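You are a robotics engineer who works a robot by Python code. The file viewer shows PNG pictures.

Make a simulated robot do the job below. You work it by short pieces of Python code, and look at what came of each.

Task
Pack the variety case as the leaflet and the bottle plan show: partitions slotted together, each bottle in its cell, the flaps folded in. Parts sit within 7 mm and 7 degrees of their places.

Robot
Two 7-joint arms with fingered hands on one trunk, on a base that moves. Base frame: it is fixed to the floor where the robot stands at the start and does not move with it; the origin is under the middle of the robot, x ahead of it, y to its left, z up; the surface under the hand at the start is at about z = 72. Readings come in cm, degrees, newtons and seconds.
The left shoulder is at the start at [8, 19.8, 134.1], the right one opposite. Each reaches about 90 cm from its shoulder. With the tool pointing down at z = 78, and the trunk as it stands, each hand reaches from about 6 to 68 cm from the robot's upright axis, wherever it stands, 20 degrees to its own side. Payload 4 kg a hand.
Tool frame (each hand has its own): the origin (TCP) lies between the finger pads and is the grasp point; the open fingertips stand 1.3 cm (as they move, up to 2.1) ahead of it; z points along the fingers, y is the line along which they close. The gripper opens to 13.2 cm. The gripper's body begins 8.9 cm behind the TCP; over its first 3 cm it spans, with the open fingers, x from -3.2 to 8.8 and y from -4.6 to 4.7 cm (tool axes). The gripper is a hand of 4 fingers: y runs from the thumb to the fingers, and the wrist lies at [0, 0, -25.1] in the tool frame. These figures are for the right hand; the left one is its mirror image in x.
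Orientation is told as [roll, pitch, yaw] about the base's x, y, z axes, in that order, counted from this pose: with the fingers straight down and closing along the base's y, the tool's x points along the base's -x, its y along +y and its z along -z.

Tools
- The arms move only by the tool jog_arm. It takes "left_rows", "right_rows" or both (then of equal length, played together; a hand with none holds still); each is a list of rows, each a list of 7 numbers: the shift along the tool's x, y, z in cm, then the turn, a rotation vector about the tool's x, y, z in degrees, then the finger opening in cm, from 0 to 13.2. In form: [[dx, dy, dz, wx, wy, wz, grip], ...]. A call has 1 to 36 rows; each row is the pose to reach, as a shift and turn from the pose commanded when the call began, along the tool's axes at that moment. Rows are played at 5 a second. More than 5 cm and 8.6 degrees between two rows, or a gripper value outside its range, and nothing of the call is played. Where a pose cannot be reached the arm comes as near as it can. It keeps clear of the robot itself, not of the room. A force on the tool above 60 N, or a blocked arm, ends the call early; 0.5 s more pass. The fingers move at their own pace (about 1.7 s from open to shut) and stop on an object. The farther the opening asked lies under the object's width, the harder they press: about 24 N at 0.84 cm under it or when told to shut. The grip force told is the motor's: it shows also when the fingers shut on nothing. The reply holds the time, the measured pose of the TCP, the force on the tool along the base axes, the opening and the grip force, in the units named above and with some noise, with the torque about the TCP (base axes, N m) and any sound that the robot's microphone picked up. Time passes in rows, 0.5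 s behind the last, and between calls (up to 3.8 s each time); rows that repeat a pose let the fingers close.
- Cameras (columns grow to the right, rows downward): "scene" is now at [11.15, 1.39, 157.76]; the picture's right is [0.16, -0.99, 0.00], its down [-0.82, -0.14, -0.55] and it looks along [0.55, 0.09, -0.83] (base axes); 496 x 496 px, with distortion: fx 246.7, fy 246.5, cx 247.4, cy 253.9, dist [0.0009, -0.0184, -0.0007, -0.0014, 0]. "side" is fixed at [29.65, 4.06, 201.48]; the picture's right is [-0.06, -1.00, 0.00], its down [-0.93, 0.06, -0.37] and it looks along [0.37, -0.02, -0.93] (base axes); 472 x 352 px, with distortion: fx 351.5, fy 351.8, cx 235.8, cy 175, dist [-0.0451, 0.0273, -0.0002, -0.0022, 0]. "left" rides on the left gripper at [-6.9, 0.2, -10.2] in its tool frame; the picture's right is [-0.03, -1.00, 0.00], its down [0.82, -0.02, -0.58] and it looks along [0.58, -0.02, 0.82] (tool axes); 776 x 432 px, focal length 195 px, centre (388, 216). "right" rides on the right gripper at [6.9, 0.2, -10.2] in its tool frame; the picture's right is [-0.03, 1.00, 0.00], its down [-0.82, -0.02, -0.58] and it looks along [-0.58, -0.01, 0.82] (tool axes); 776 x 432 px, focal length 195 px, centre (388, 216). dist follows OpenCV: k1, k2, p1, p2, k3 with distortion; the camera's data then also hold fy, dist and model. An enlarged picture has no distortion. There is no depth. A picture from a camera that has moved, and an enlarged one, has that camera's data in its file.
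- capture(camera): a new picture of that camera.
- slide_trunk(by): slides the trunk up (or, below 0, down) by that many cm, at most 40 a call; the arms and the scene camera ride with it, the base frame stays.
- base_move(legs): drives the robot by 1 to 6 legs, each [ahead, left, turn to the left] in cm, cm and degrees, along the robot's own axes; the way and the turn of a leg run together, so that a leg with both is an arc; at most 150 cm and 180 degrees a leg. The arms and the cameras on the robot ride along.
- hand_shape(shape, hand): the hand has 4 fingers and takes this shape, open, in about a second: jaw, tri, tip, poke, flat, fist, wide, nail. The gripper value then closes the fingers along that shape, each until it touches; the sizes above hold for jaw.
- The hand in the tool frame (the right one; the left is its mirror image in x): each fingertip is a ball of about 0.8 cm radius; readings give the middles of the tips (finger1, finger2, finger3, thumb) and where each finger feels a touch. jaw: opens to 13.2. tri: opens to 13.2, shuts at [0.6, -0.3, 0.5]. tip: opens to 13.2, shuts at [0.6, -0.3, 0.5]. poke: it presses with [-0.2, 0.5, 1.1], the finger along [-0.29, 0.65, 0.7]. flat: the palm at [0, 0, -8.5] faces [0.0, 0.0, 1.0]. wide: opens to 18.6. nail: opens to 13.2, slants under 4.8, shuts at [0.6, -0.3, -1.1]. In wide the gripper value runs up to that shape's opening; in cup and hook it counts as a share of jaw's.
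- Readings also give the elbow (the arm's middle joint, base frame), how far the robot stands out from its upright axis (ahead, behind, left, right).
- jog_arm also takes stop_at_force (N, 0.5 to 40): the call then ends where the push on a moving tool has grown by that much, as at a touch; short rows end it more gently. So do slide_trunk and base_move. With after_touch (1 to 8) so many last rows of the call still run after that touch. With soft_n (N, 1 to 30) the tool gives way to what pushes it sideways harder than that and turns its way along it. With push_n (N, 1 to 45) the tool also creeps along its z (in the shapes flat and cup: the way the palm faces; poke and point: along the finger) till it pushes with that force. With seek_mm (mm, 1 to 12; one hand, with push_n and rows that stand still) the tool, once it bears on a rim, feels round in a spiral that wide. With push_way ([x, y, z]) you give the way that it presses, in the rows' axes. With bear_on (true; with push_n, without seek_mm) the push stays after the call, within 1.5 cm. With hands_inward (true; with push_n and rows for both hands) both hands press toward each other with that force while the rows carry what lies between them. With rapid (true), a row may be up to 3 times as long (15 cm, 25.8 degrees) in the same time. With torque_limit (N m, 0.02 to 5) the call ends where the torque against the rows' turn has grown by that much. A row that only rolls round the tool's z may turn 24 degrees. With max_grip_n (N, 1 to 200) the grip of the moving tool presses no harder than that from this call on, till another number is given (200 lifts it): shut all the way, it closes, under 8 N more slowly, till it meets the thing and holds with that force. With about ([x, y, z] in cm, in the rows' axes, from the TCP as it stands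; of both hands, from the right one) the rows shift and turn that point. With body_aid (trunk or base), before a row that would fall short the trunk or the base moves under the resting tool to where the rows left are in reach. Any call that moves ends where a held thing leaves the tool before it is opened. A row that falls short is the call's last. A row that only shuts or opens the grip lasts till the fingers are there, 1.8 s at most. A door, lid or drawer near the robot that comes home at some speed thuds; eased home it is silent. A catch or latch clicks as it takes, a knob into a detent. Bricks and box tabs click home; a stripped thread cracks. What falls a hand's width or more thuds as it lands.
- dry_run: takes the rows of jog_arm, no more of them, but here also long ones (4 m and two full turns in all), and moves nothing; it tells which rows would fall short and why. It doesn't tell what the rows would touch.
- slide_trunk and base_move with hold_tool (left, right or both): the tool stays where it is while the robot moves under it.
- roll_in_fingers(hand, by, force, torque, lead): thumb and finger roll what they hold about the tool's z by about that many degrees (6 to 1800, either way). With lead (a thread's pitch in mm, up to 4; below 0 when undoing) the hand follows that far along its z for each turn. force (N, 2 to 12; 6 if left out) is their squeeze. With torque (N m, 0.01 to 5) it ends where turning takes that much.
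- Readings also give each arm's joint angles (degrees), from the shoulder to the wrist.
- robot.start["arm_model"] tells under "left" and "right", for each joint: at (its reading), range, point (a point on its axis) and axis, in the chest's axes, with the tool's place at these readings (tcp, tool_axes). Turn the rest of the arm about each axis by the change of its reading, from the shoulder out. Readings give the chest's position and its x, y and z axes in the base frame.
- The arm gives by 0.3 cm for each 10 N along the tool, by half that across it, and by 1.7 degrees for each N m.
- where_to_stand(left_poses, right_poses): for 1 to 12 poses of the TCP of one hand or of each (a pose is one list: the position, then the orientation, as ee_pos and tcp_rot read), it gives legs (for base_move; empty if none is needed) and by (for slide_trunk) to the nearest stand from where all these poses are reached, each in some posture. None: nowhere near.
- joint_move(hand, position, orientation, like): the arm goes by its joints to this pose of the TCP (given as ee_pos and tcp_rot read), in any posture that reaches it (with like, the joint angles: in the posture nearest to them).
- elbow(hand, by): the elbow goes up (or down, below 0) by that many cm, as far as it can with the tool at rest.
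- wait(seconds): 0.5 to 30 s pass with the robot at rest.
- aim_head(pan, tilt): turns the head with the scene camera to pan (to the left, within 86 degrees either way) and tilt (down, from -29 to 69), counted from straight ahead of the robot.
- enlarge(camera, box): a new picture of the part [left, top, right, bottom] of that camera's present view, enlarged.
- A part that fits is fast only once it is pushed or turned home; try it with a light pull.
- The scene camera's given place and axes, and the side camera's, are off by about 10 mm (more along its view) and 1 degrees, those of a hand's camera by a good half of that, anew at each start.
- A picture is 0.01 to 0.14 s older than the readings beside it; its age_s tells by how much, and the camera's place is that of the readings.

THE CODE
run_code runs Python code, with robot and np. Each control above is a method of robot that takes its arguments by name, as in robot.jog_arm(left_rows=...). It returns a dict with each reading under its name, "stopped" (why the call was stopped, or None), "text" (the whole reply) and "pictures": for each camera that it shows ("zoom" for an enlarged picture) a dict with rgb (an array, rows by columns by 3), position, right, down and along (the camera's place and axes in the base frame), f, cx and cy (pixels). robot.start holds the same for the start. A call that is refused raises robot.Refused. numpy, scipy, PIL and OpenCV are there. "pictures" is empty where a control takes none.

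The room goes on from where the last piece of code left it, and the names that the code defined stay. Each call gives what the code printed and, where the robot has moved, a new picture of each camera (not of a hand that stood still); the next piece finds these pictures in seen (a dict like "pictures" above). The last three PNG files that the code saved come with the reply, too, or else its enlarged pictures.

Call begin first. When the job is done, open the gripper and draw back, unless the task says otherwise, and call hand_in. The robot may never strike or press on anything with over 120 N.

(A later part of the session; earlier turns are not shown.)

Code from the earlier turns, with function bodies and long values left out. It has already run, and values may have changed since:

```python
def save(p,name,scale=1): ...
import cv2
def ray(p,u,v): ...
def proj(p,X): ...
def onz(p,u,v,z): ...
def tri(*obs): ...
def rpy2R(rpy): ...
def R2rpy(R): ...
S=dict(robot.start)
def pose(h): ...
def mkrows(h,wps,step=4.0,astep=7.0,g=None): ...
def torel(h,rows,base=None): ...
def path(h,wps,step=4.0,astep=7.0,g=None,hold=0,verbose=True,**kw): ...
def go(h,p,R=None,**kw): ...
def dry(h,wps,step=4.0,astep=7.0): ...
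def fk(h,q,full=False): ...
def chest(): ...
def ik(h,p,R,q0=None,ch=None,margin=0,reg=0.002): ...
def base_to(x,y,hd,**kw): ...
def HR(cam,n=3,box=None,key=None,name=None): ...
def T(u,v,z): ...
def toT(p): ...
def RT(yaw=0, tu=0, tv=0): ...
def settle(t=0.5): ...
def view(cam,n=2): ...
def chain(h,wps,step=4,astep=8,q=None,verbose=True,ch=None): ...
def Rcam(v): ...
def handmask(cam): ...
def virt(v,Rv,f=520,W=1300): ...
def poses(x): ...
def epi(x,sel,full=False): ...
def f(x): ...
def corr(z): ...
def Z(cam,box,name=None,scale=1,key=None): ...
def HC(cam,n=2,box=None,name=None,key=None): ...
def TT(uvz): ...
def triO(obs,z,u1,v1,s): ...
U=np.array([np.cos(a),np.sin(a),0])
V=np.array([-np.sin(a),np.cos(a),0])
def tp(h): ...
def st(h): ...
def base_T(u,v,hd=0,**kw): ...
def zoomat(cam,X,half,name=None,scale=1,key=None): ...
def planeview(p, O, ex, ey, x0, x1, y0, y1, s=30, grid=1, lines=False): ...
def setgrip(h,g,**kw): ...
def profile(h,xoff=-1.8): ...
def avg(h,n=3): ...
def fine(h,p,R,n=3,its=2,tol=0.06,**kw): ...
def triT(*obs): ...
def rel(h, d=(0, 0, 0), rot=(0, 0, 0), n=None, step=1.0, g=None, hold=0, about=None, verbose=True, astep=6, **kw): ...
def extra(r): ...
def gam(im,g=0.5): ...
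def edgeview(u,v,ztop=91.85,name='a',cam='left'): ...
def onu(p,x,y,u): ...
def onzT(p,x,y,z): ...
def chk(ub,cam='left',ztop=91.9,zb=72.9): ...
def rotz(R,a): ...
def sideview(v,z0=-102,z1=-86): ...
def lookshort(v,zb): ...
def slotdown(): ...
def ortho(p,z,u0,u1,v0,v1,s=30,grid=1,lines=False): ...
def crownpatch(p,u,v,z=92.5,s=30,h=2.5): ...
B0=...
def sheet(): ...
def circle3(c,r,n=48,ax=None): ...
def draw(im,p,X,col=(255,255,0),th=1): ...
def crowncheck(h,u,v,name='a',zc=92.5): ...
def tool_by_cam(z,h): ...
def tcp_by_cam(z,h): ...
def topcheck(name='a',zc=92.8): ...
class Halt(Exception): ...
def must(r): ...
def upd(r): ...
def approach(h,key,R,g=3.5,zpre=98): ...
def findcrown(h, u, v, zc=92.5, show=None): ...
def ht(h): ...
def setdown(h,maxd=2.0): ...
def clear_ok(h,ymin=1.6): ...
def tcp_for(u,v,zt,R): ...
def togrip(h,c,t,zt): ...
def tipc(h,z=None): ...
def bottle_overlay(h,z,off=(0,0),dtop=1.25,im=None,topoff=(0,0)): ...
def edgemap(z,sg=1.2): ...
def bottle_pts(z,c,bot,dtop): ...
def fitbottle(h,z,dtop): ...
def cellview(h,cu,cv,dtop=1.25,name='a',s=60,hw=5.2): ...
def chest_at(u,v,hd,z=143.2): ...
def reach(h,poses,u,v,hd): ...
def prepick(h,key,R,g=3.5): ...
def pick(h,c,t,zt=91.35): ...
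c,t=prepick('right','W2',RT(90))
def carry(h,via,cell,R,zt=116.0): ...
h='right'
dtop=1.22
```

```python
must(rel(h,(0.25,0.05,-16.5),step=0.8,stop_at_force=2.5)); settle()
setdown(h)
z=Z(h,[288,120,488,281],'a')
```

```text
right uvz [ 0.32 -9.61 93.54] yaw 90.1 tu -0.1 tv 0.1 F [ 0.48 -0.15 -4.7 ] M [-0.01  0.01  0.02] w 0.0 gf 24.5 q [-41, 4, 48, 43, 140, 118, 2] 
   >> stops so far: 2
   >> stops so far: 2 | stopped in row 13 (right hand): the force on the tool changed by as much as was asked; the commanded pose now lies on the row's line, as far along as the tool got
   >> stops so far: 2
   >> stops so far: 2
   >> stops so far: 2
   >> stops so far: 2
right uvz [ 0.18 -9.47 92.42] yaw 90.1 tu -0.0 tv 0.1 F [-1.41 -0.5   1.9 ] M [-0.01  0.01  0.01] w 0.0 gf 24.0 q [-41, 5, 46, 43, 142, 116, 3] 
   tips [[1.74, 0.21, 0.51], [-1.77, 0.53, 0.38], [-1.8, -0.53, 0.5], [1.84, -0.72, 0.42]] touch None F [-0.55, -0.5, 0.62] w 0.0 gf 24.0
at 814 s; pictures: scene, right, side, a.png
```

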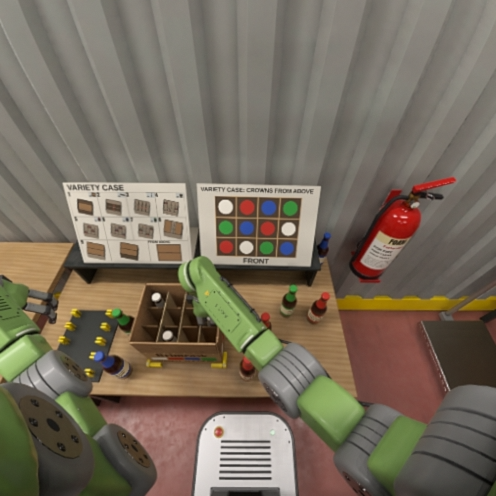

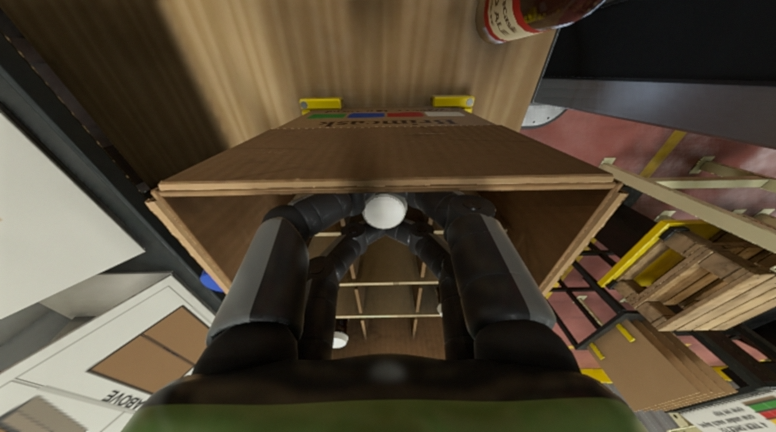

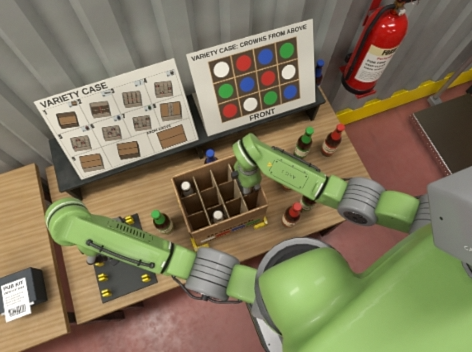

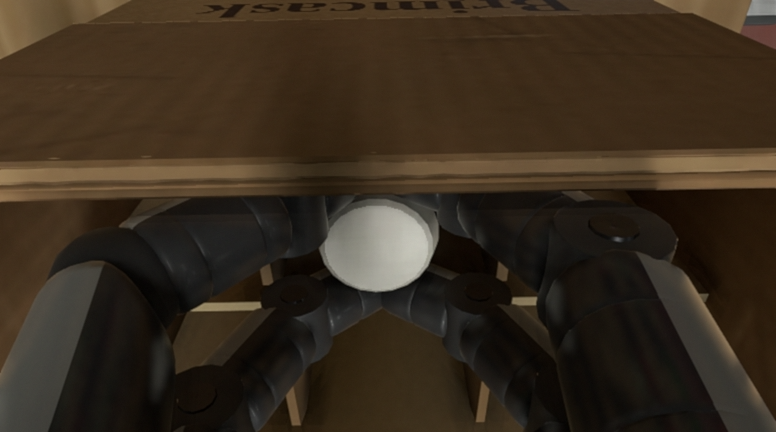

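```python
def release(h):
    setgrip(h,1.3); settle(0.7); ht(h)
    setgrip(h,2.1); settle(0.7); ht(h)
    must(rel(h,(0,0,0.3),hold=2,stop_at_force=2.5,verbose=False))
    setgrip(h,2.7); settle(0.7); ht(h)
    if not clear_ok(h) or S[h+'_mean force'][2]<-1.5: raise Halt('not clear')
    must(rel(h,(0,0,2.0),step=0.3,stop_at_force=2.5,verbose=False)); settle(); ht(h)
    if S[h+'_mean force'][2]<-1.5: raise Halt('weight')
    must(rel(h,(0,0,6),step=1.0,stop_at_force=3,hold=1))
release(h)
z=Z(h,[288,120,488,281],'a')
```

```text
tips [[1.78, 1.51, 0.53], [-1.82, 1.5, 0.49], [-1.82, -1.53, 0.55], [1.8, -1.42, 0.55]] touch None F [-0.22, -0.09, -0.16] w 1.34 gf 0.0
   tips [[1.81, 1.89, 0.49], [-1.94, 1.96, 0.46], [-1.84, -1.92, 0.54], [1.78, -1.85, 0.51]] touch None F [-0.04, 0.36, 0.33] w 2.11 gf 0.2
   >> stops so far: 2
   tips [[1.79, 2.2, 0.52], [-1.79, 2.09, 0.54], [-1.82, -2.09, 0.56], [1.84, -2.13, 0.56]] touch None F [-0.45, 0.07, -0.03] w 2.68 gf 0.0
   >> stops so far: 2
   tips [[1.79, 2.2, 0.52], [-1.79, 2.09, 0.54], [-1.82, -2.09, 0.56], [1.84, -2.13, 0.56]] touch None F [-0.21, -0.03, -0.2] w 2.68 gf 0.0
right uvz [  0.29  -9.53 100.56] yaw 90.1 tu -0.0 tv 0.1 F [-0.48 -1.53 -0.3 ] M [-0.01 -0.05 -0.01] w 2.68 gf 0.1 q [-41, 2, 59, 43, 132, 131, -6] 
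   >> stops so far: 2
at 827 s; pictures: scene, right, left, side, a.png
```

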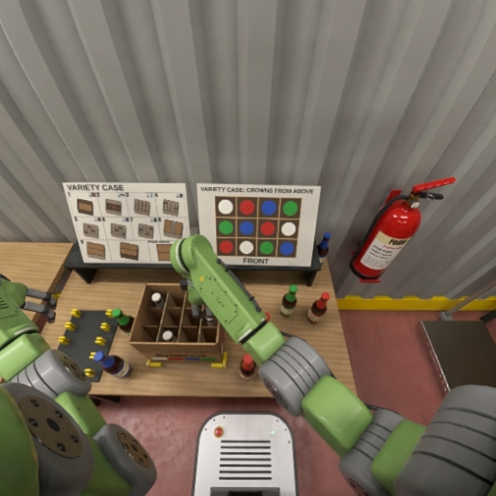

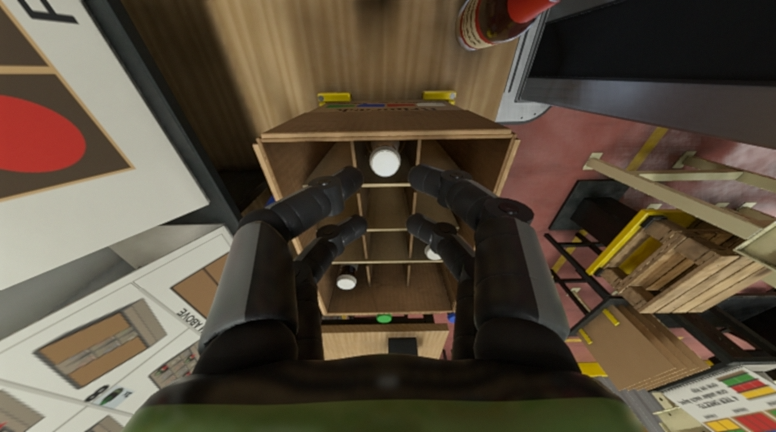

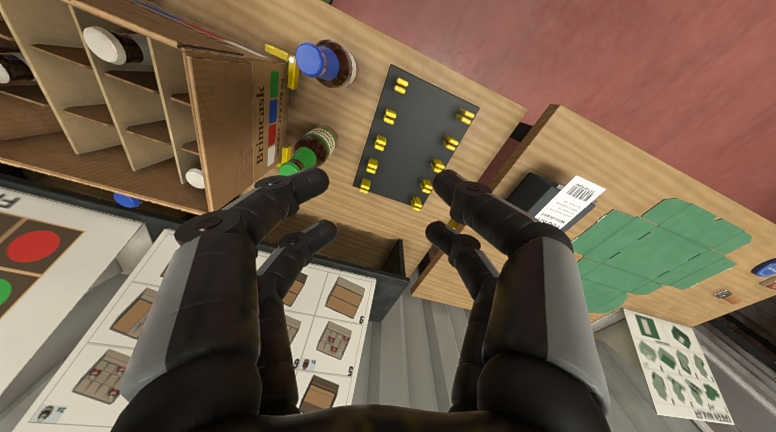

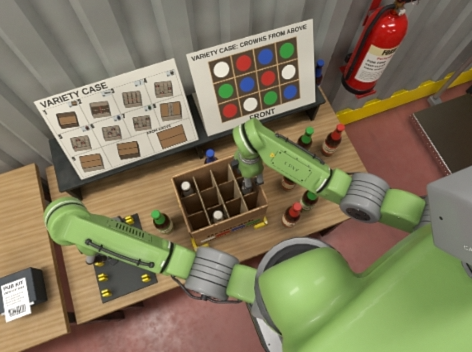

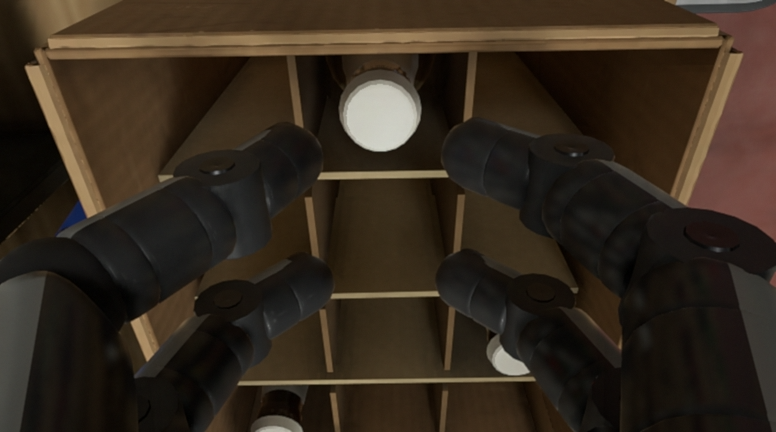

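```python
R=RT(90)
u,v=B0['R3']
print(dry(h,[(tcp_for(u,v,100,R),R),(tcp_for(u,v,91.3,R),R),(tcp_for(u,v,114,R),R),(tcp_for(5,-20,116,R),R),(tcp_for(0,-3.13,116,R),R),(tcp_for(0,-3.13,91.8,R),R)]))
print(dry(h,[(tcp_for(u,v,100,R),R),(tcp_for(u,v,116,R),R)]))
must(go(h,tcp_for(u,v,100,R),R,g=3.5))
c,t=prepick(h,'R3',R)
```

```text
right hand would fall short: row 4 (row 4: joint 3, 6 at its end (1 is at the shoulder); short by 22.9 cm and 0.0 degrees; another posture of the arm reaches the last pose; with body_aid the robot looks for a place from which the rows are in reach)
right fingertips at the last pose, as now bent (base frame): [[65.1, 1.3, 91.7], [64.1, 4.8, 91.7], [68.1, 6.0, 91.7], [69.2, 2.6, 91.7]]
every row is in reach
right fingertips at the last pose, as now bent (base frame): [[86.4, -39.4, 116.1], [85.5, -36.0, 116.1], [89.5, -34.7, 116.1], [90.5, -38.2, 116.1]]
right uvz [  8.26 -48.57 100.6 ] yaw 90.1 tu -0.1 tv 0.1 F [-0.65 -0.74  0.7 ] M [-0.02  0.01  0.  ] w 3.46 gf 0.0 q [10, -10, 73, 41, 133, 130, -56] 
right uvz [  8.34 -48.28  95.28] yaw 90.1 tu 0.5 tv -0.1 F [ 0.41 -0.02  0.7 ] M [ 0.01 -0.04  0.  ] w 3.45 gf 0.1 q [9, -8, 63, 43, 139, 120, -50] 
crown [  8.18 -48.65] tcp by cam [  8.4  -48.41  95.35]
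at 832 s; pictures: scene, right, side, b.png
```

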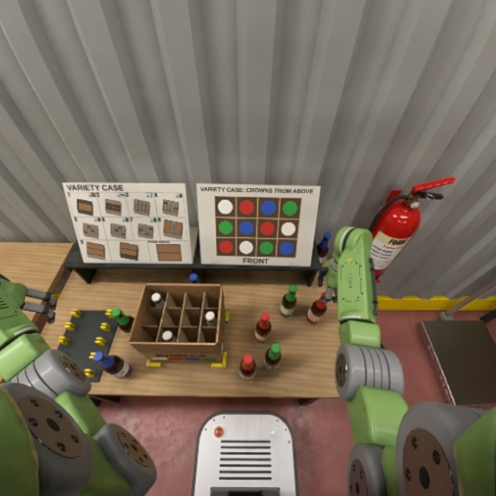

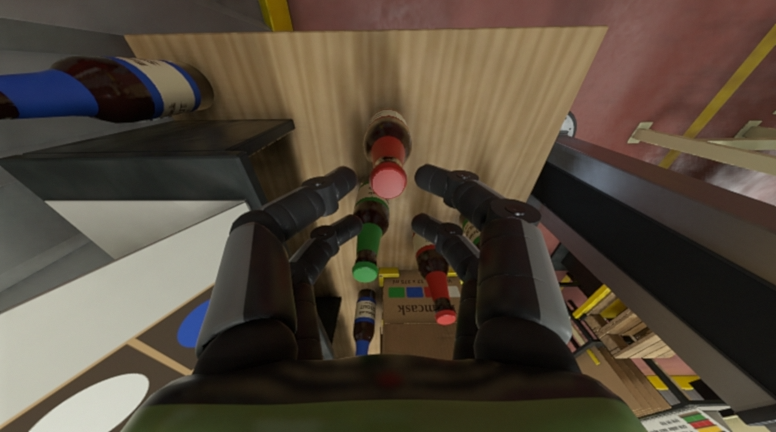

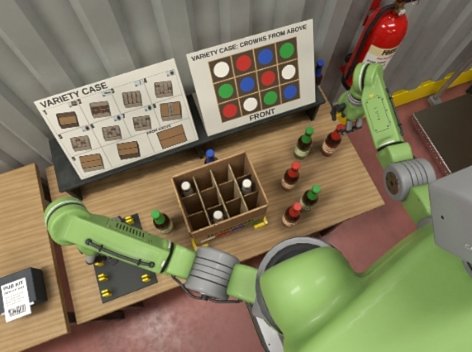

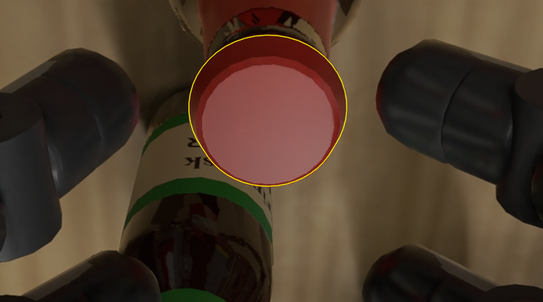

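```python
dtop=pick(h,c,t); print('dtop',dtop)
carry(h,[(12,-45),(12,-30),(6,-15)],(0.2,-3.2),R)
b=cellview(h,0.2,-3.2,dtop)
```

```text
>> stops so far: 2
right uvz [  7.97 -48.52  91.79] yaw 90.1 tu 0.2 tv -0.1 F [0.3  0.64 0.1 ] M [ 0.02 -0.01 -0.02] w 3.45 gf 0.0 q [10, -7, 58, 43, 142, 114, -47] 
   >> stops so far: 2
   tips [[1.79, 0.51, 0.39], [-1.79, 0.36, 0.54], [-1.75, -0.57, 0.55], [1.88, -0.5, 0.36]] touch None F [-0.21, -0.3, -1.66] w 0.0 gf 16.9
   >> stops so far: 2
   tips [[1.79, 0.51, 0.39], [-1.79, 0.36, 0.54], [-1.75, -0.57, 0.55], [1.88, -0.5, 0.36]] touch None F [0.08, -0.12, -4.59] w 0.0 gf 23.9
dtop 1.1599961922901798
right uvz [  0.11  -3.   116.53] yaw 90.1 tu -0.1 tv -0.0 F [ 0.57  0.14 -4.3 ] M [-0.01  0.03 -0.01] w 0.0 gf 24.1 q [-47, 21, 72, 21, 116, 152, -17] 
tips [  0.28  -3.02 116.03] FOOT [ 0.94 -3.24 97.19] F [-0.12, -0.01, -4.43]
at 855 s; pictures: scene, right, side, c.png, a.png
```

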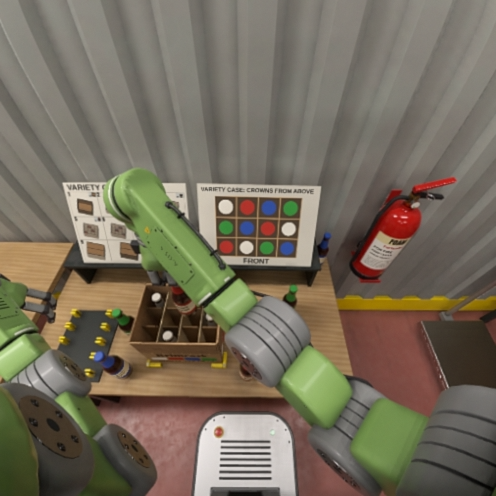

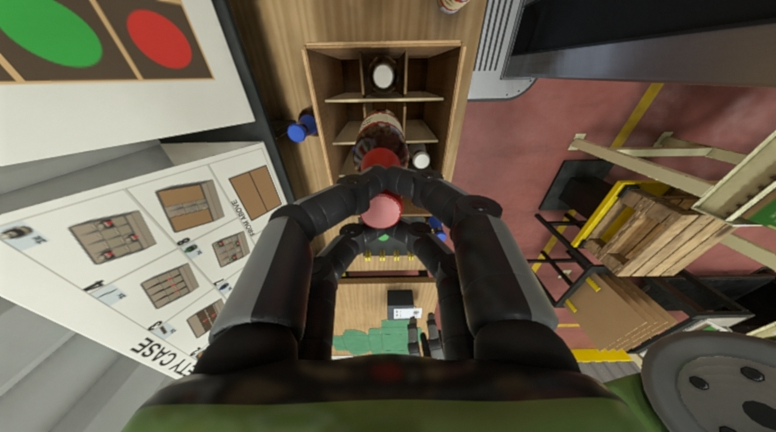

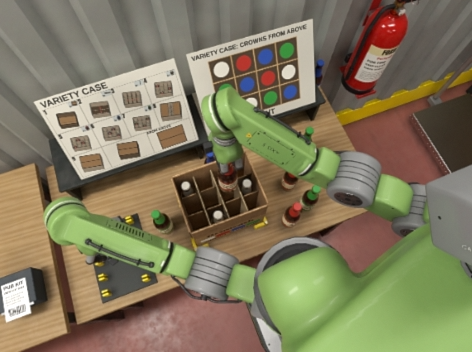

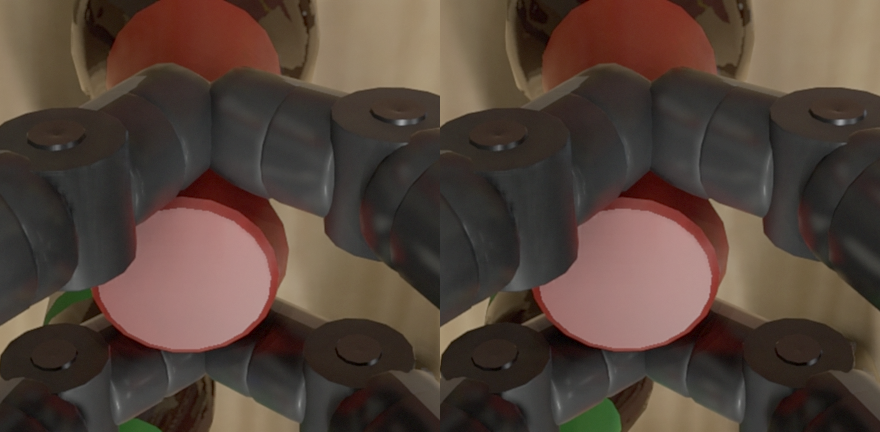

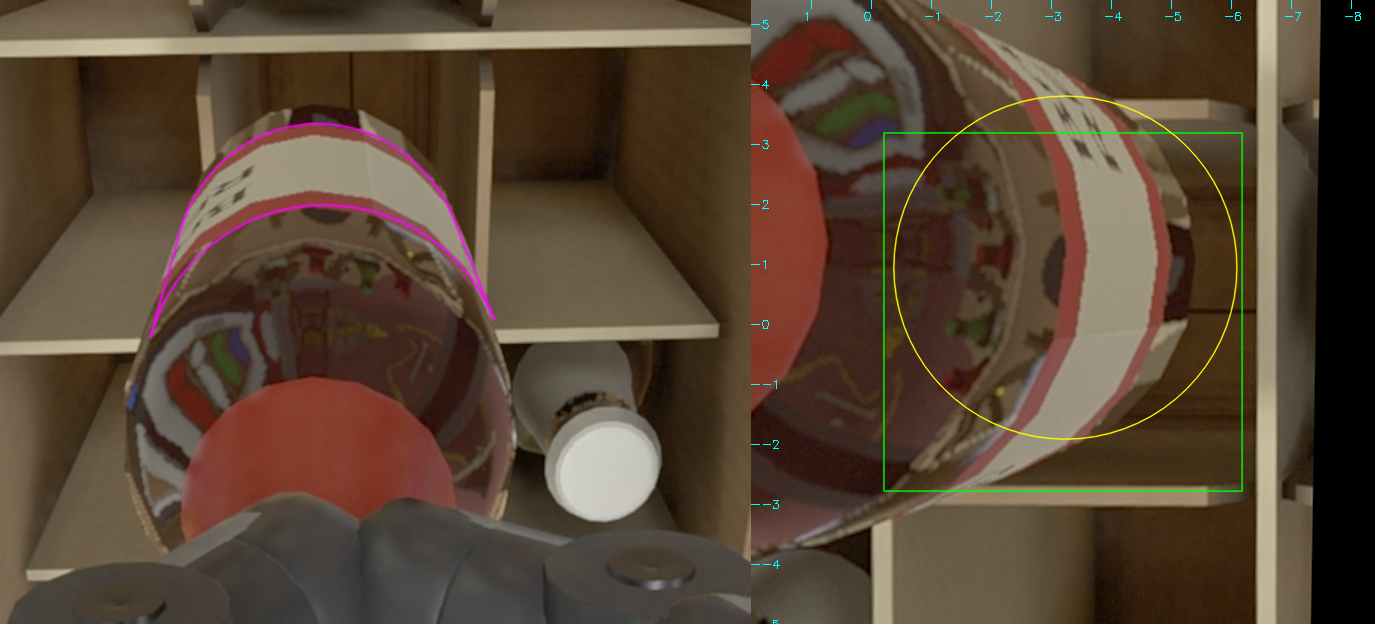

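```python
must(rel(h,(-0.55,-0.13,0),hold=2,verbose=False)); settle()
must(rel(h,(0,0,-4.0),step=0.5,stop_at_force=2,verbose=False)); settle()
b=cellview(h,0.38,-3.37,dtop)
```

```text
>> stops so far: 2
   >> stops so far: 2
tips [ -0.28  -3.39 112.02] FOOT [ 0.3  -3.89 93.18] F [0.02, 0.18, -5.07]
at 860 s; pictures: scene, right, side, a.png
```

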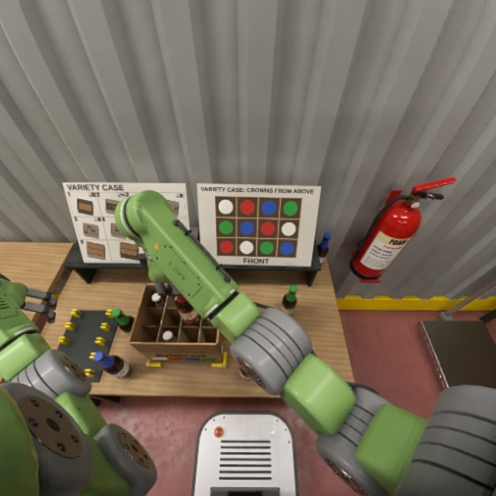

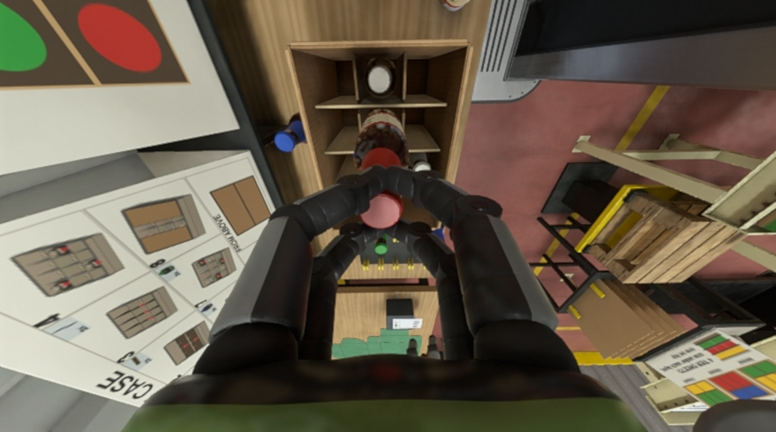

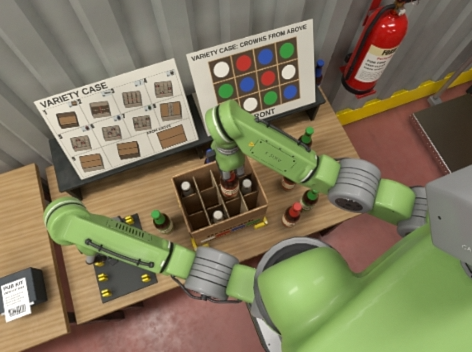

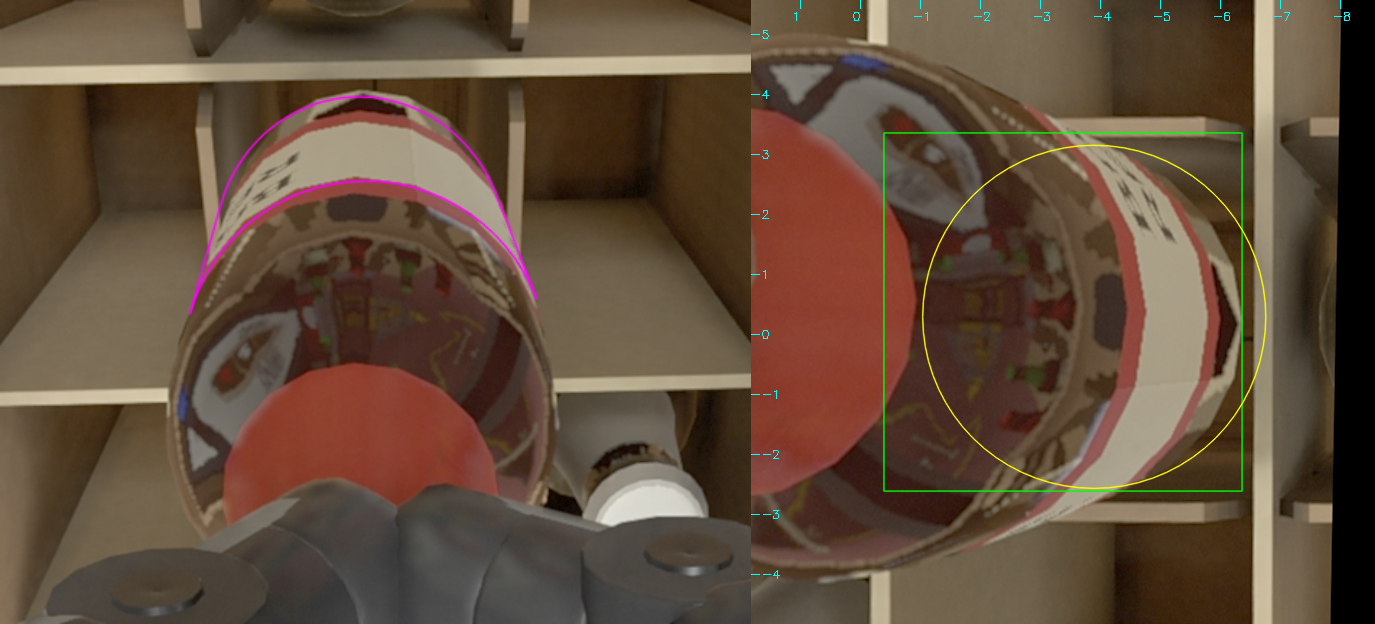

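```python
must(rel(h,(0,0.38,0),hold=2,verbose=False)); settle()
must(rel(h,(0,0,-3.0),step=0.3,stop_at_force=2)); settle(); print(S[h+'_mean force'])
c_=toT(tipc(h))
must(rel(h,(0.3-c_[0],-3.35-c_[1],92.9-c_[2]),step=0.8,stop_at_force=2.5)); settle()
setdown(h)
```

```text
>> stops so far: 2
right uvz [ -0.42  -2.89 109.71] yaw 90.1 tu -0.1 tv -0.0 F [ 0.43  0.7  -3.4 ] M [ 0.03  0.   -0.02] w 0.0 gf 24.1 q [-47, 16, 64, 30, 125, 142, -8] 
   >> stops so far: 2
[0.18, 0.22, -4.39]
right uvz [ 0.4  -3.4  93.17] yaw 90.1 tu -0.1 tv -0.0 F [-0.07  0.44 -4.2 ] M [ 0.06 -0.01  0.02] w 0.0 gf 24.1 q [-46, 18, 37, 37, 143, 113, 10] 
   >> stops so far: 2
   >> stops so far: 2 | stopped in row 12 (right hand): the force on the tool changed by as much as was asked; the commanded pose now lies on the row's line, as far along as the tool got
   >> stops so far: 2
   >> stops so far: 2
   >> stops so far: 2
right uvz [ 0.53 -3.41 92.38] yaw 90.1 tu 0.0 tv 0.0 F [-1.2   0.17  1.1 ] M [-0.01 -0.02 -0.02] w 0.0 gf 23.9 q [-46, 20, 35, 37, 144, 111, 10] 
   tips [[1.79, 0.51, 0.39], [-1.79, 0.36, 0.54], [-1.75, -0.57, 0.55], [1.82, -0.4, 0.38]] touch None F [-1.05, -1.04, 0.75] w 0.0 gf 23.9
at 878 s; pictures: scene, right, side
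```

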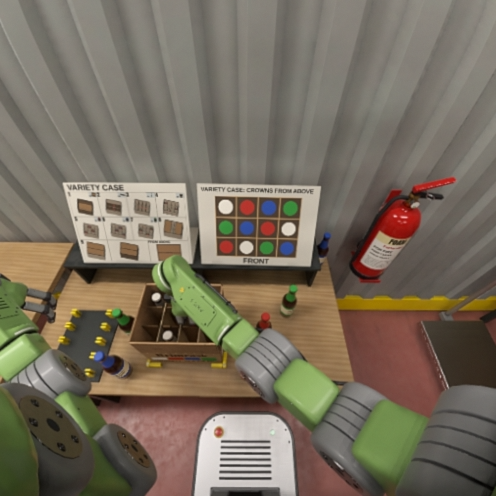

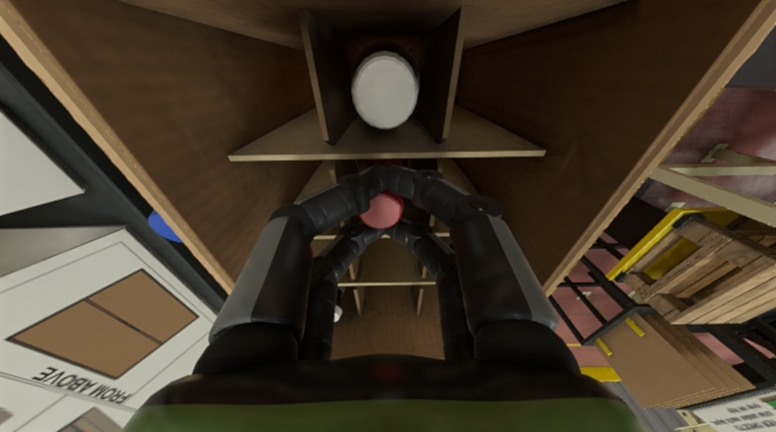

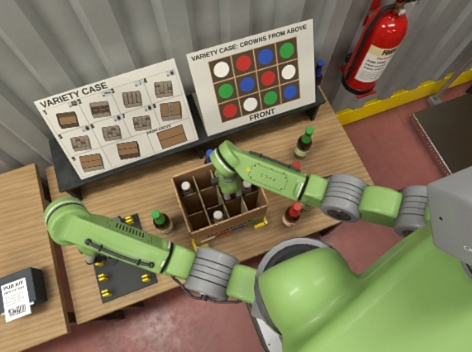

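```python
release(h)
must(rel(h,(0,0,6),step=2))
R=RT(0)
ps=[(tcp_for(*B0['R1'],91.3,R),R),(tcp_for(*B0['R1'],116,R),R),(tcp_for(5,-12,116,R),R),(tcp_for(6.3,3.13,116,R),R),(tcp_for(6.3,3.13,91.6,R),R)]
for st_ in [(-51,-3),(-52,-2),(-53,0),(-52,1),(-53,3)]:
    print(st_,reach(h,ps,*st_,0))
print(toT(pose('left')[0]))
```

```text
tips [[1.85, 1.34, 0.43], [-1.76, 1.4, 0.51], [-1.85, -1.4, 0.52], [1.93, -1.48, 0.46]] touch [None, None, [-1.3, -1.45, 0.5], [1.37, -1.45, 0.5]] F [-4.91, -3.07, 1.58] w 1.34 gf 0.0
   tips [[1.82, 1.31, 0.38], [-1.82, 1.27, 0.44], [-1.82, -1.32, 0.41], [1.92, -1.49, 0.4]] touch [None, None, [-1.31, -1.54, 0.28], [1.41, -1.45, 0.26]] F [-1.77, -0.92, 0.03] w 1.86 gf 1.3
   >> stops so far: 2 | stopped in row 2 (right hand): the force on the tool changed by as much as was asked; the commanded pose now lies on the row's line, as far along as the tool got
Traceback (most recent call last):
  File "code110", line 1, in <module>
    release(h)
    ~~~~~~~^^^
  File "code105", line 4, in release
    must(rel(h,(0,0,0.3),hold=2,stop_at_force=2.5,verbose=False))
    ~~~~^^^^^^^^^^^^^^^^^^^^^^^^^^^^^^^^^^^^^^^^^^^^^^^^^^^^^^^^^
  File "code73", line 4, in must
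    if r['stopped'] or 'out of reach' in r['text']: raise Halt(r['stopped'] or 'reach')
                                                    ^^^^^^^^^^^^^^^^^^^^^^^^^^^^^^^^^^^
Halt: stopped in row 2 (right hand): the force on the tool changed by as much as was asked; the commanded pose now lies on the row's line, as far along as the tool got
at 885 s; pictures: scene, right, left, side
```

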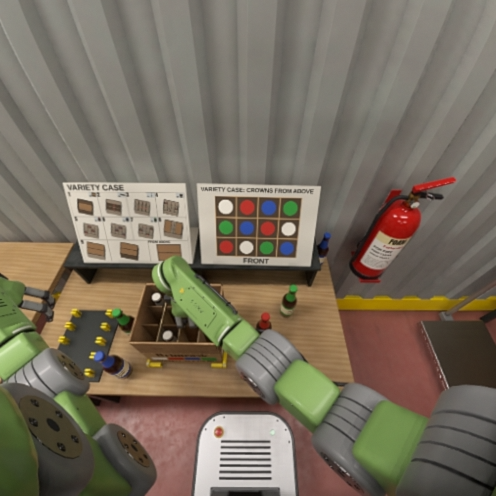

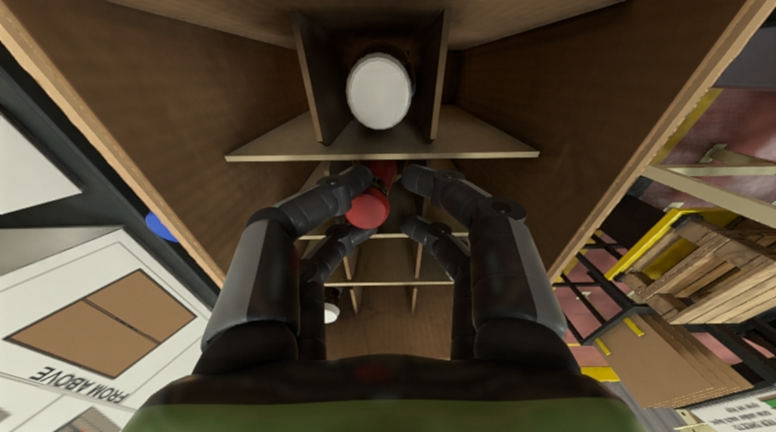

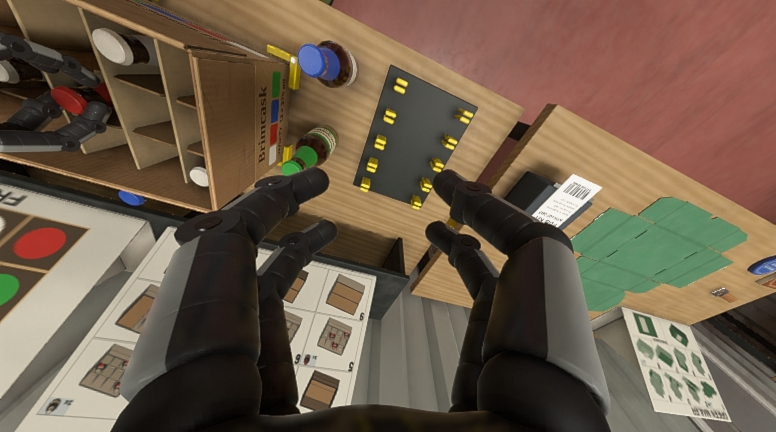

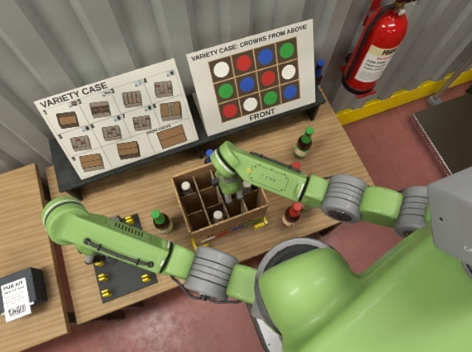

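```python
settle(1.0); st(h); ht(h)
z=Z(h,[318,140,458,253],'a'); 
c,t=findcrown(h,1.0,-3.4,zc=92.85,show='b')
```

```text
right uvz [ 0.12 -3.4  92.43] yaw 90.1 tu -0.0 tv 0.1 F [-3.88 -0.36 -0.2 ] M [0.02 0.03 0.01] w 1.89 gf 0.6 q [-46, 19, 35, 37, 144, 111, 10] 
   tips [[1.81, 1.65, 0.55], [-1.77, 1.7, 0.47], [-1.84, -1.42, 0.46], [1.85, -1.62, 0.55]] touch [None, None, [-1.28, -1.58, 0.41], [1.41, -1.57, 0.41]] F [-2.93, -1.55, -0.03] w 1.89 gf 0.6
crown [ 1.4  -3.42] tcp by cam [ 0.2  -3.47 92.34]
at 886 s; pictures: scene, side, a.png, b.png
```

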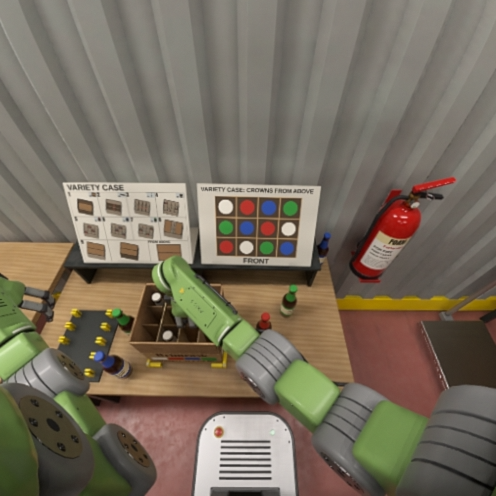

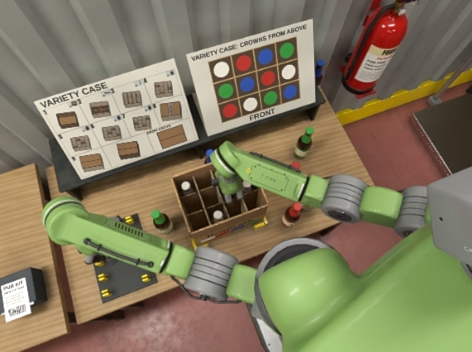

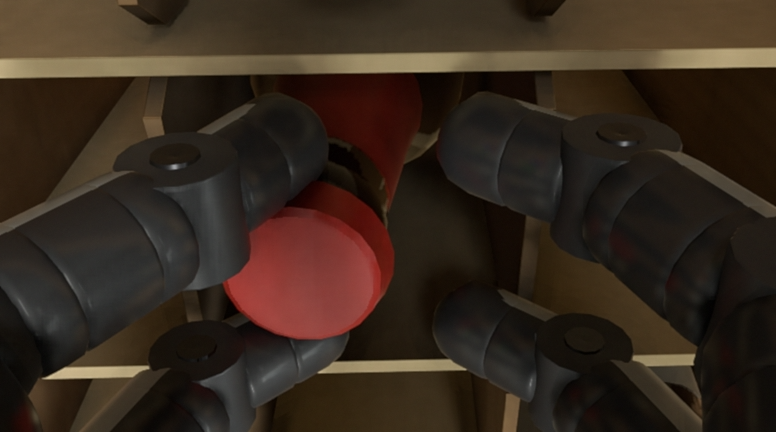

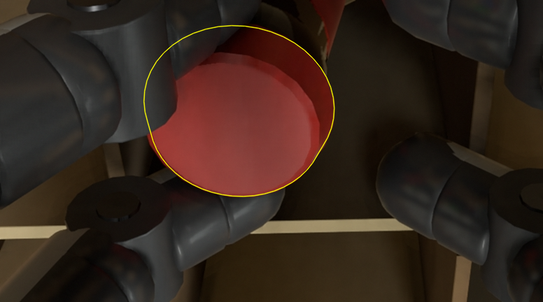

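```python
for i in range(7):
    rel(h,(0.13,0,-0.07),hold=3,verbose=False)
    F=np.array(S[h+'_mean force']); print(i,toT(pose(h)[0]),'Fu %.1f Fv %.1f Fz %.1f'%(F@U,F@V,F[2])); ht(h)
    if np.hypot(F[0],F[1])>6.5 or np.hypot(F[0],F[1])<0.8: break
z=Z(h,[318,140,458,253],'a')
```

```text
>> stops so far: 2
0 [ 0.16 -3.42 92.48] Fu -4.4 Fv -0.3 Fz -2.0
   tips [[1.81, 1.65, 0.55], [-1.77, 1.7, 0.47], [-1.84, -1.42, 0.46], [1.85, -1.62, 0.55]] touch [None, None, [-1.29, -1.56, 0.42], [1.4, -1.59, 0.4]] F [-4.12, -1.59, -2.01] w 1.9 gf 0.5
   >> stops so far: 2
1 [ 0.23 -3.31 92.49] Fu -5.0 Fv -0.3 Fz -1.5
   tips [[1.81, 1.65, 0.55], [-1.77, 1.7, 0.47], [-1.86, -1.37, 0.27], [1.93, -1.54, 0.35]] touch [None, None, [-1.39, -1.49, 0.5], [1.39, -1.51, 0.31]] F [-4.68, -1.75, -1.5] w 1.86 gf 0.6
   >> stops so far: 2
2 [ 0.42 -3.4  92.39] Fu -6.2 Fv -0.5 Fz 0.0
   tips [[1.81, 1.65, 0.55], [-1.77, 1.7, 0.47], [-1.7, -1.29, 0.36], [1.93, -1.54, 0.35]] touch [None, None, [-1.23, -1.28, 0.36], [1.38, -1.37, 0.46]] F [-5.75, -2.28, 0.0] w 1.86 gf 0.6
   >> stops so far: 2
3 [ 0.45 -3.41 92.45] Fu -6.3 Fv -0.9 Fz 0.2
   tips [[1.81, 1.65, 0.55], [-1.77, 1.7, 0.47], [-1.75, -1.24, 0.46], [1.93, -1.54, 0.35]] touch [None, None, [-1.31, -1.33, 0.27], [1.35, -1.47, 0.36]] F [-5.75, -2.72, 0.23] w 1.87 gf 1.0
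   >> stops so far: 2
4 [ 0.54 -3.3  92.39] Fu -6.1 Fv -0.3 Fz 0.7
   tips [[1.81, 1.65, 0.55], [-1.77, 1.7, 0.47], [-1.75, -1.14, 0.2], [1.93, -1.54, 0.35]] touch [None, None, [-1.36, -1.09, 0.42], [1.37, -1.37, 0.38]] F [-5.74, -2.16, 0.71] w 1.87 gf 0.7
   >> stops so far: 2
5 [ 0.99 -3.36 92.21] Fu -3.2 Fv -0.3 Fz 0.9
   tips [[1.8, 1.92, 0.45], [-1.77, 1.76, 0.46], [-1.8, -1.73, 0.46], [1.81, -1.79, 0.48]] touch [[1.25, 1.54, 0.45], [-1.14, 1.63, 0.48], None, None] F [-2.93, -1.26, 0.93] w 2.19 gf 0.0
   >> stops so far: 2
6 [ 1.09 -3.3  92.25] Fu -1.6 Fv -0.8 Fz 1.8
   tips [[1.8, 1.92, 0.45], [-1.81, 1.93, 0.59], [-1.79, -1.66, 0.5], [1.81, -1.79, 0.48]] touch [[1.35, 1.49, 0.61], None, [-1.83, -2.6, 0.81], [1.88, -2.61, 0.8]] F [-1.31, -1.28, 1.78] w 2.08 gf 0.0
at 892 s; pictures: scene, right, side, a.png
```

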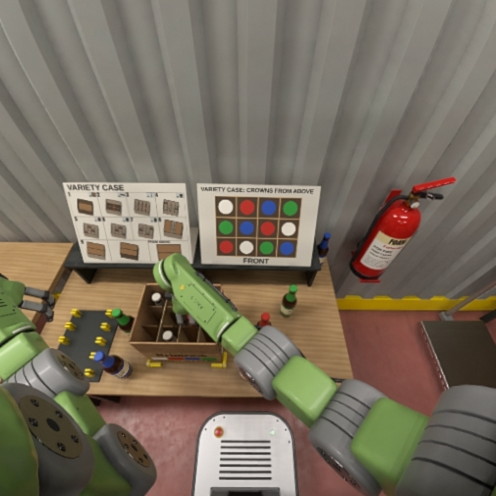

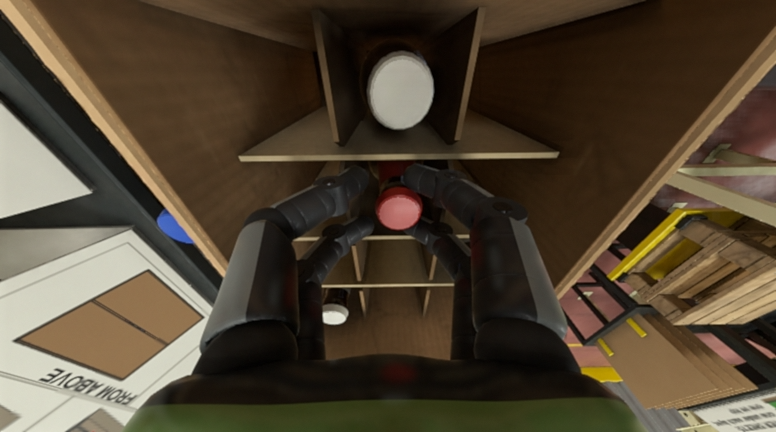

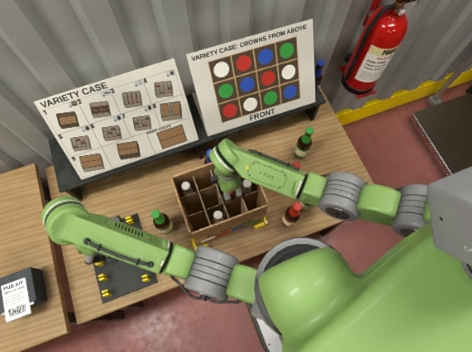

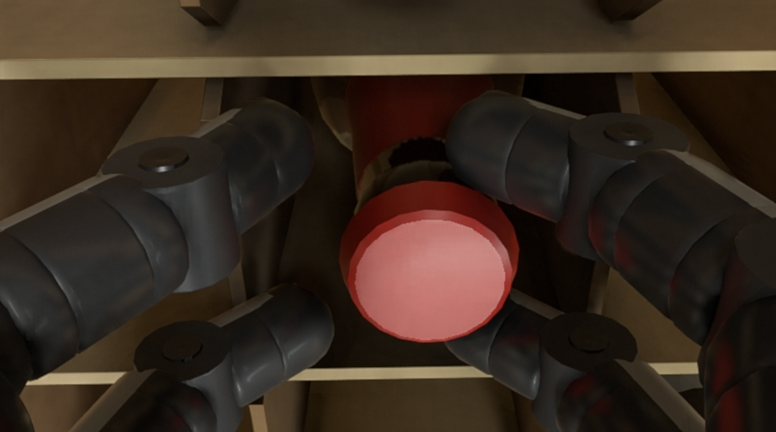

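```python
rel(h,(-0.7,0,0.15),step=0.25,hold=3); ht(h)
rel(h,(0,0,0.3),hold=3,verbose=False); ht(h)
setgrip(h,2.7); settle(0.7); ht(h); st(h)
def liftoff(h):
    if not clear_ok(h) or S[h+'_mean force'][2]<-1.5: raise Halt('not clear')
    must(rel(h,(0,0,2.0),step=0.3,stop_at_force=2.5,verbose=False)); settle(); 
    if S[h+'_mean force'][2]<-1.5: raise Halt('weight')
    must(rel(h,(0,0,6),step=1.0,stop_at_force=3,hold=1))
liftoff(h)
z=Z(h,[288,100,488,261],'a')
```

```text
right uvz [ 0.44 -3.37 92.37] yaw 90.1 tu 0.1 tv 0.0 F [ 0.58 -0.81 -0.8 ] M [ 0.02  0.   -0.01] w 2.16 gf 0.0 q [-46, 19, 35, 37, 144, 111, 10] 
   >> stops so far: 2
   tips [[1.8, 1.79, 0.53], [-1.81, 1.81, 0.62], [-1.87, -1.83, 0.45], [1.81, -1.79, 0.48]] touch None F [0.33, -0.26, -0.29] w 2.16 gf 0.0
   >> stops so far: 2
   tips [[1.83, 1.94, 0.47], [-1.81, 1.81, 0.62], [-1.87, -1.83, 0.45], [1.81, -1.79, 0.48]] touch None F [0.54, -0.12, -0.17] w 2.18 gf 0.0
   tips [[1.79, 2.17, 0.53], [-1.8, 2.18, 0.51], [-1.74, -2.13, 0.44], [1.84, -2.06, 0.49]] touch None F [-0.08, 0.23, 0.05] w 2.75 gf 0.1
right uvz [ 0.39 -3.47 92.72] yaw 90.1 tu 0.1 tv 0.0 F [-0.56 -0.45 -0.2 ] M [ 0.02 -0.01  0.  ] w 2.75 gf 0.1 q [-46, 19, 35, 37, 144, 112, 10] 
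   >> stops so far: 2
right uvz [  0.59  -3.33 100.71] yaw 90.1 tu 0.1 tv 0.1 F [-0.07  0.13 -0.6 ] M [0.01 0.01 0.03] w 2.75 gf 0.1 q [-46, 16, 48, 38, 135, 127, 1] 
   >> stops so far: 2
at 901 s; pictures: scene, right, side, a.png
```

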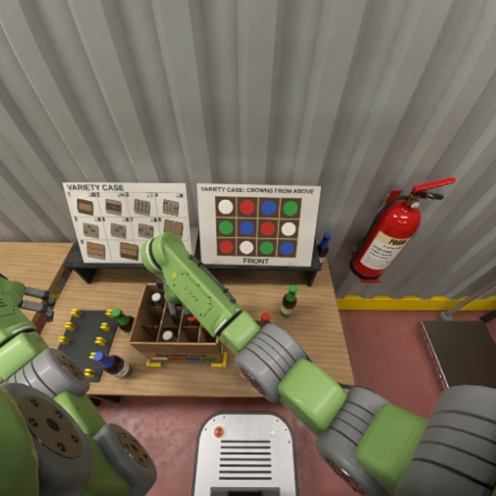

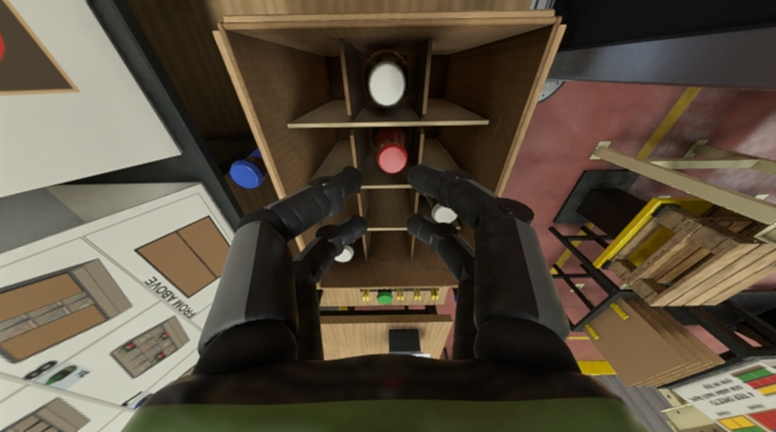

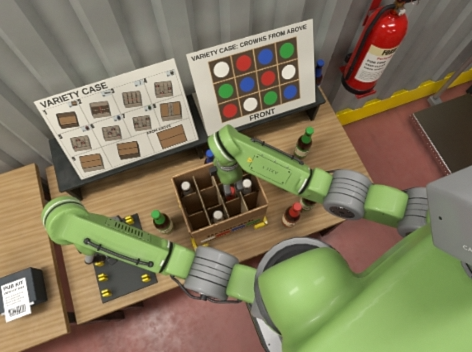

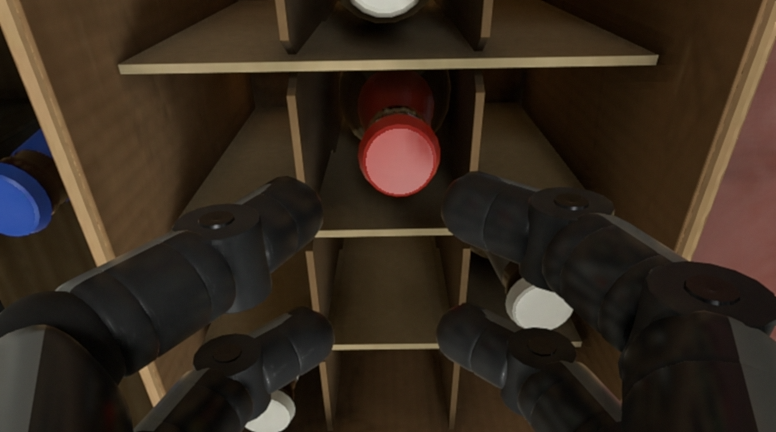

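```python
must(rel(h,(0,0,5),step=2))
def centre(h,c,n=3,zc=92.5):
    for i in range(n):
        settle(0.7)
        c,t=findcrown(h,c[0],c[1],zc=zc,show='b'); R_=pose(h)[1]; tc=toT(T(*t)+0.5*R_[:,2]); d=c-tc[:2]; print('  off',d.round(2))
        if np.abs(d).max()<0.1 or i==n-1: break
        must(rel(h,(d[0],d[1],0),hold=2,verbose=False))
    return c
def pick(h,c,t,zt=91.35):
    togrip(h,c,t,zt); centre(h,c); setgrip(h,0.0); settle(2.0)
    for i in range(4):
        if S[h+'_gripper_force']>22: break
        settle(1.0)
    ht(h); zt=toT(tipc(h))[2]
    a=Z(h,[328,150,448,247],key='h')['rgb']
    must(rel(h,(0,0,1.5),step=0.3,verbose=False)); settle(1.5); ht(h)
    b=Z(h,[328,150,448,247],key='h')['rgb']; save(cv2.resize(gam(np.hstack([a[:,170:610],b[:,170:610]]),0.7),None,fx=0.6,fy=0.6),'c.png')
    if S[h+'_mean force'][2]>-3.5: raise Halt('no weight')
    return 92.5-zt
def release(h):
    setgrip(h,1.3); settle(0.7); ht(h)
    if np.hypot(*S[h+'_mean force'][:2])>2.2: raise Halt('neck pinched')
    setgrip(h,2.1); settle(0.7); ht(h)
    must(rel(h,(0,0,0.3),hold=2,stop_at_force=2.5,verbose=False))
    setgrip(h,2.7); settle(0.7); ht(h)
    liftoff(h)
_extra=extra
def extra(r):
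    if r['stopped'] or 'short' in r['text'] or 'sound' in r['text']:
        print('   >>',' | '.join(l for l in r['text'].split('\n') if not any(l.startswith(k) for k in ('left_','right_','chest','stands','head pan','robot x','trunk travel','clock','stops so far'))))
R=RT(0)
ps=[(tcp_for(*B0['R1'],91.3,R),R),(tcp_for(*B0['R1'],116,R),R),(tcp_for(5,-12,116,R),R),(tcp_for(6.3,3.13,116,R),R),(tcp_for(6.3,3.13,91.6,R),R)]
for st_ in [(-51,-3),(-52,-2),(-53,0),(-52,1),(-53,3)]:
    print(st_,reach(h,ps,*st_,0))
print(toT(pose('left')[0]))
```

```text
right uvz [  0.44  -3.43 105.81] yaw 90.1 tu 0.1 tv 0.1 F [0.38 0.2  0.1 ] M [ 0.02  0.03 -0.01] w 2.75 gf 0.1 q [-46, 16, 56, 36, 129, 136, -5] 
   >> stops so far: 2
(-51, -3) [(0.0, [6, -4, 51, 49, 140, 118, 44]), (1.1, [6, -3, 93, 28, 108, 162, 11]), (0.0, [-13, 14, 77, 27, 108, 162, 30]), (0.0, [-28, 36, 49, 31, 113, 156, 51]), (0.0, [-28, 37, 17, 32, 147, 104, 85])]
(-52, -2) [(0.0, [7, -1, 49, 47, 141, 117, 44]), (0.0, [7, -1, 93, 25, 108, 161, 11]), (0.0, [-11, 16, 74, 28, 108, 162, 29]), (0.0, [-26, 37, 46, 32, 114, 155, 50]), (0.0, [-26, 39, 15, 32, 148, 103, 84])]
(-53, 0) [(0.0, [10, 2, 48, 44, 142, 115, 42]), (0.0, [9, 4, 93, 18, 115, 154, 15]), (0.0, [-9, 18, 76, 21, 115, 154, 34]), (0.0, [-24, 37, 52, 24, 119, 149, 53]), (0.0, [-24, 38, 19, 27, 149, 101, 83])]
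(-52, 1) [(0.0, [11, 0, 49, 46, 141, 116, 40]), (0.0, [11, 1, 93, 23, 111, 158, 10]), (0.0, [-8, 14, 77, 26, 109, 160, 27]), (0.0, [-23, 33, 53, 30, 113, 156, 46]), (0.0, [-23, 33, 21, 33, 147, 106, 80])]
(-53, 3) [(0.0, [13, 7, 37, 53, 139, 119, 36]), (0.0, [13, 6, 92, 17, 116, 153, 13]), (0.0, [-6, 17, 77, 21, 115, 154, 30]), (0.0, [-21, 33, 57, 24, 118, 150, 49]), (0.0, [-21, 33, 25, 29, 148, 104, 79])]
[ -7.7   32.6  109.45]
at 902 s; pictures: scene, right, side
```

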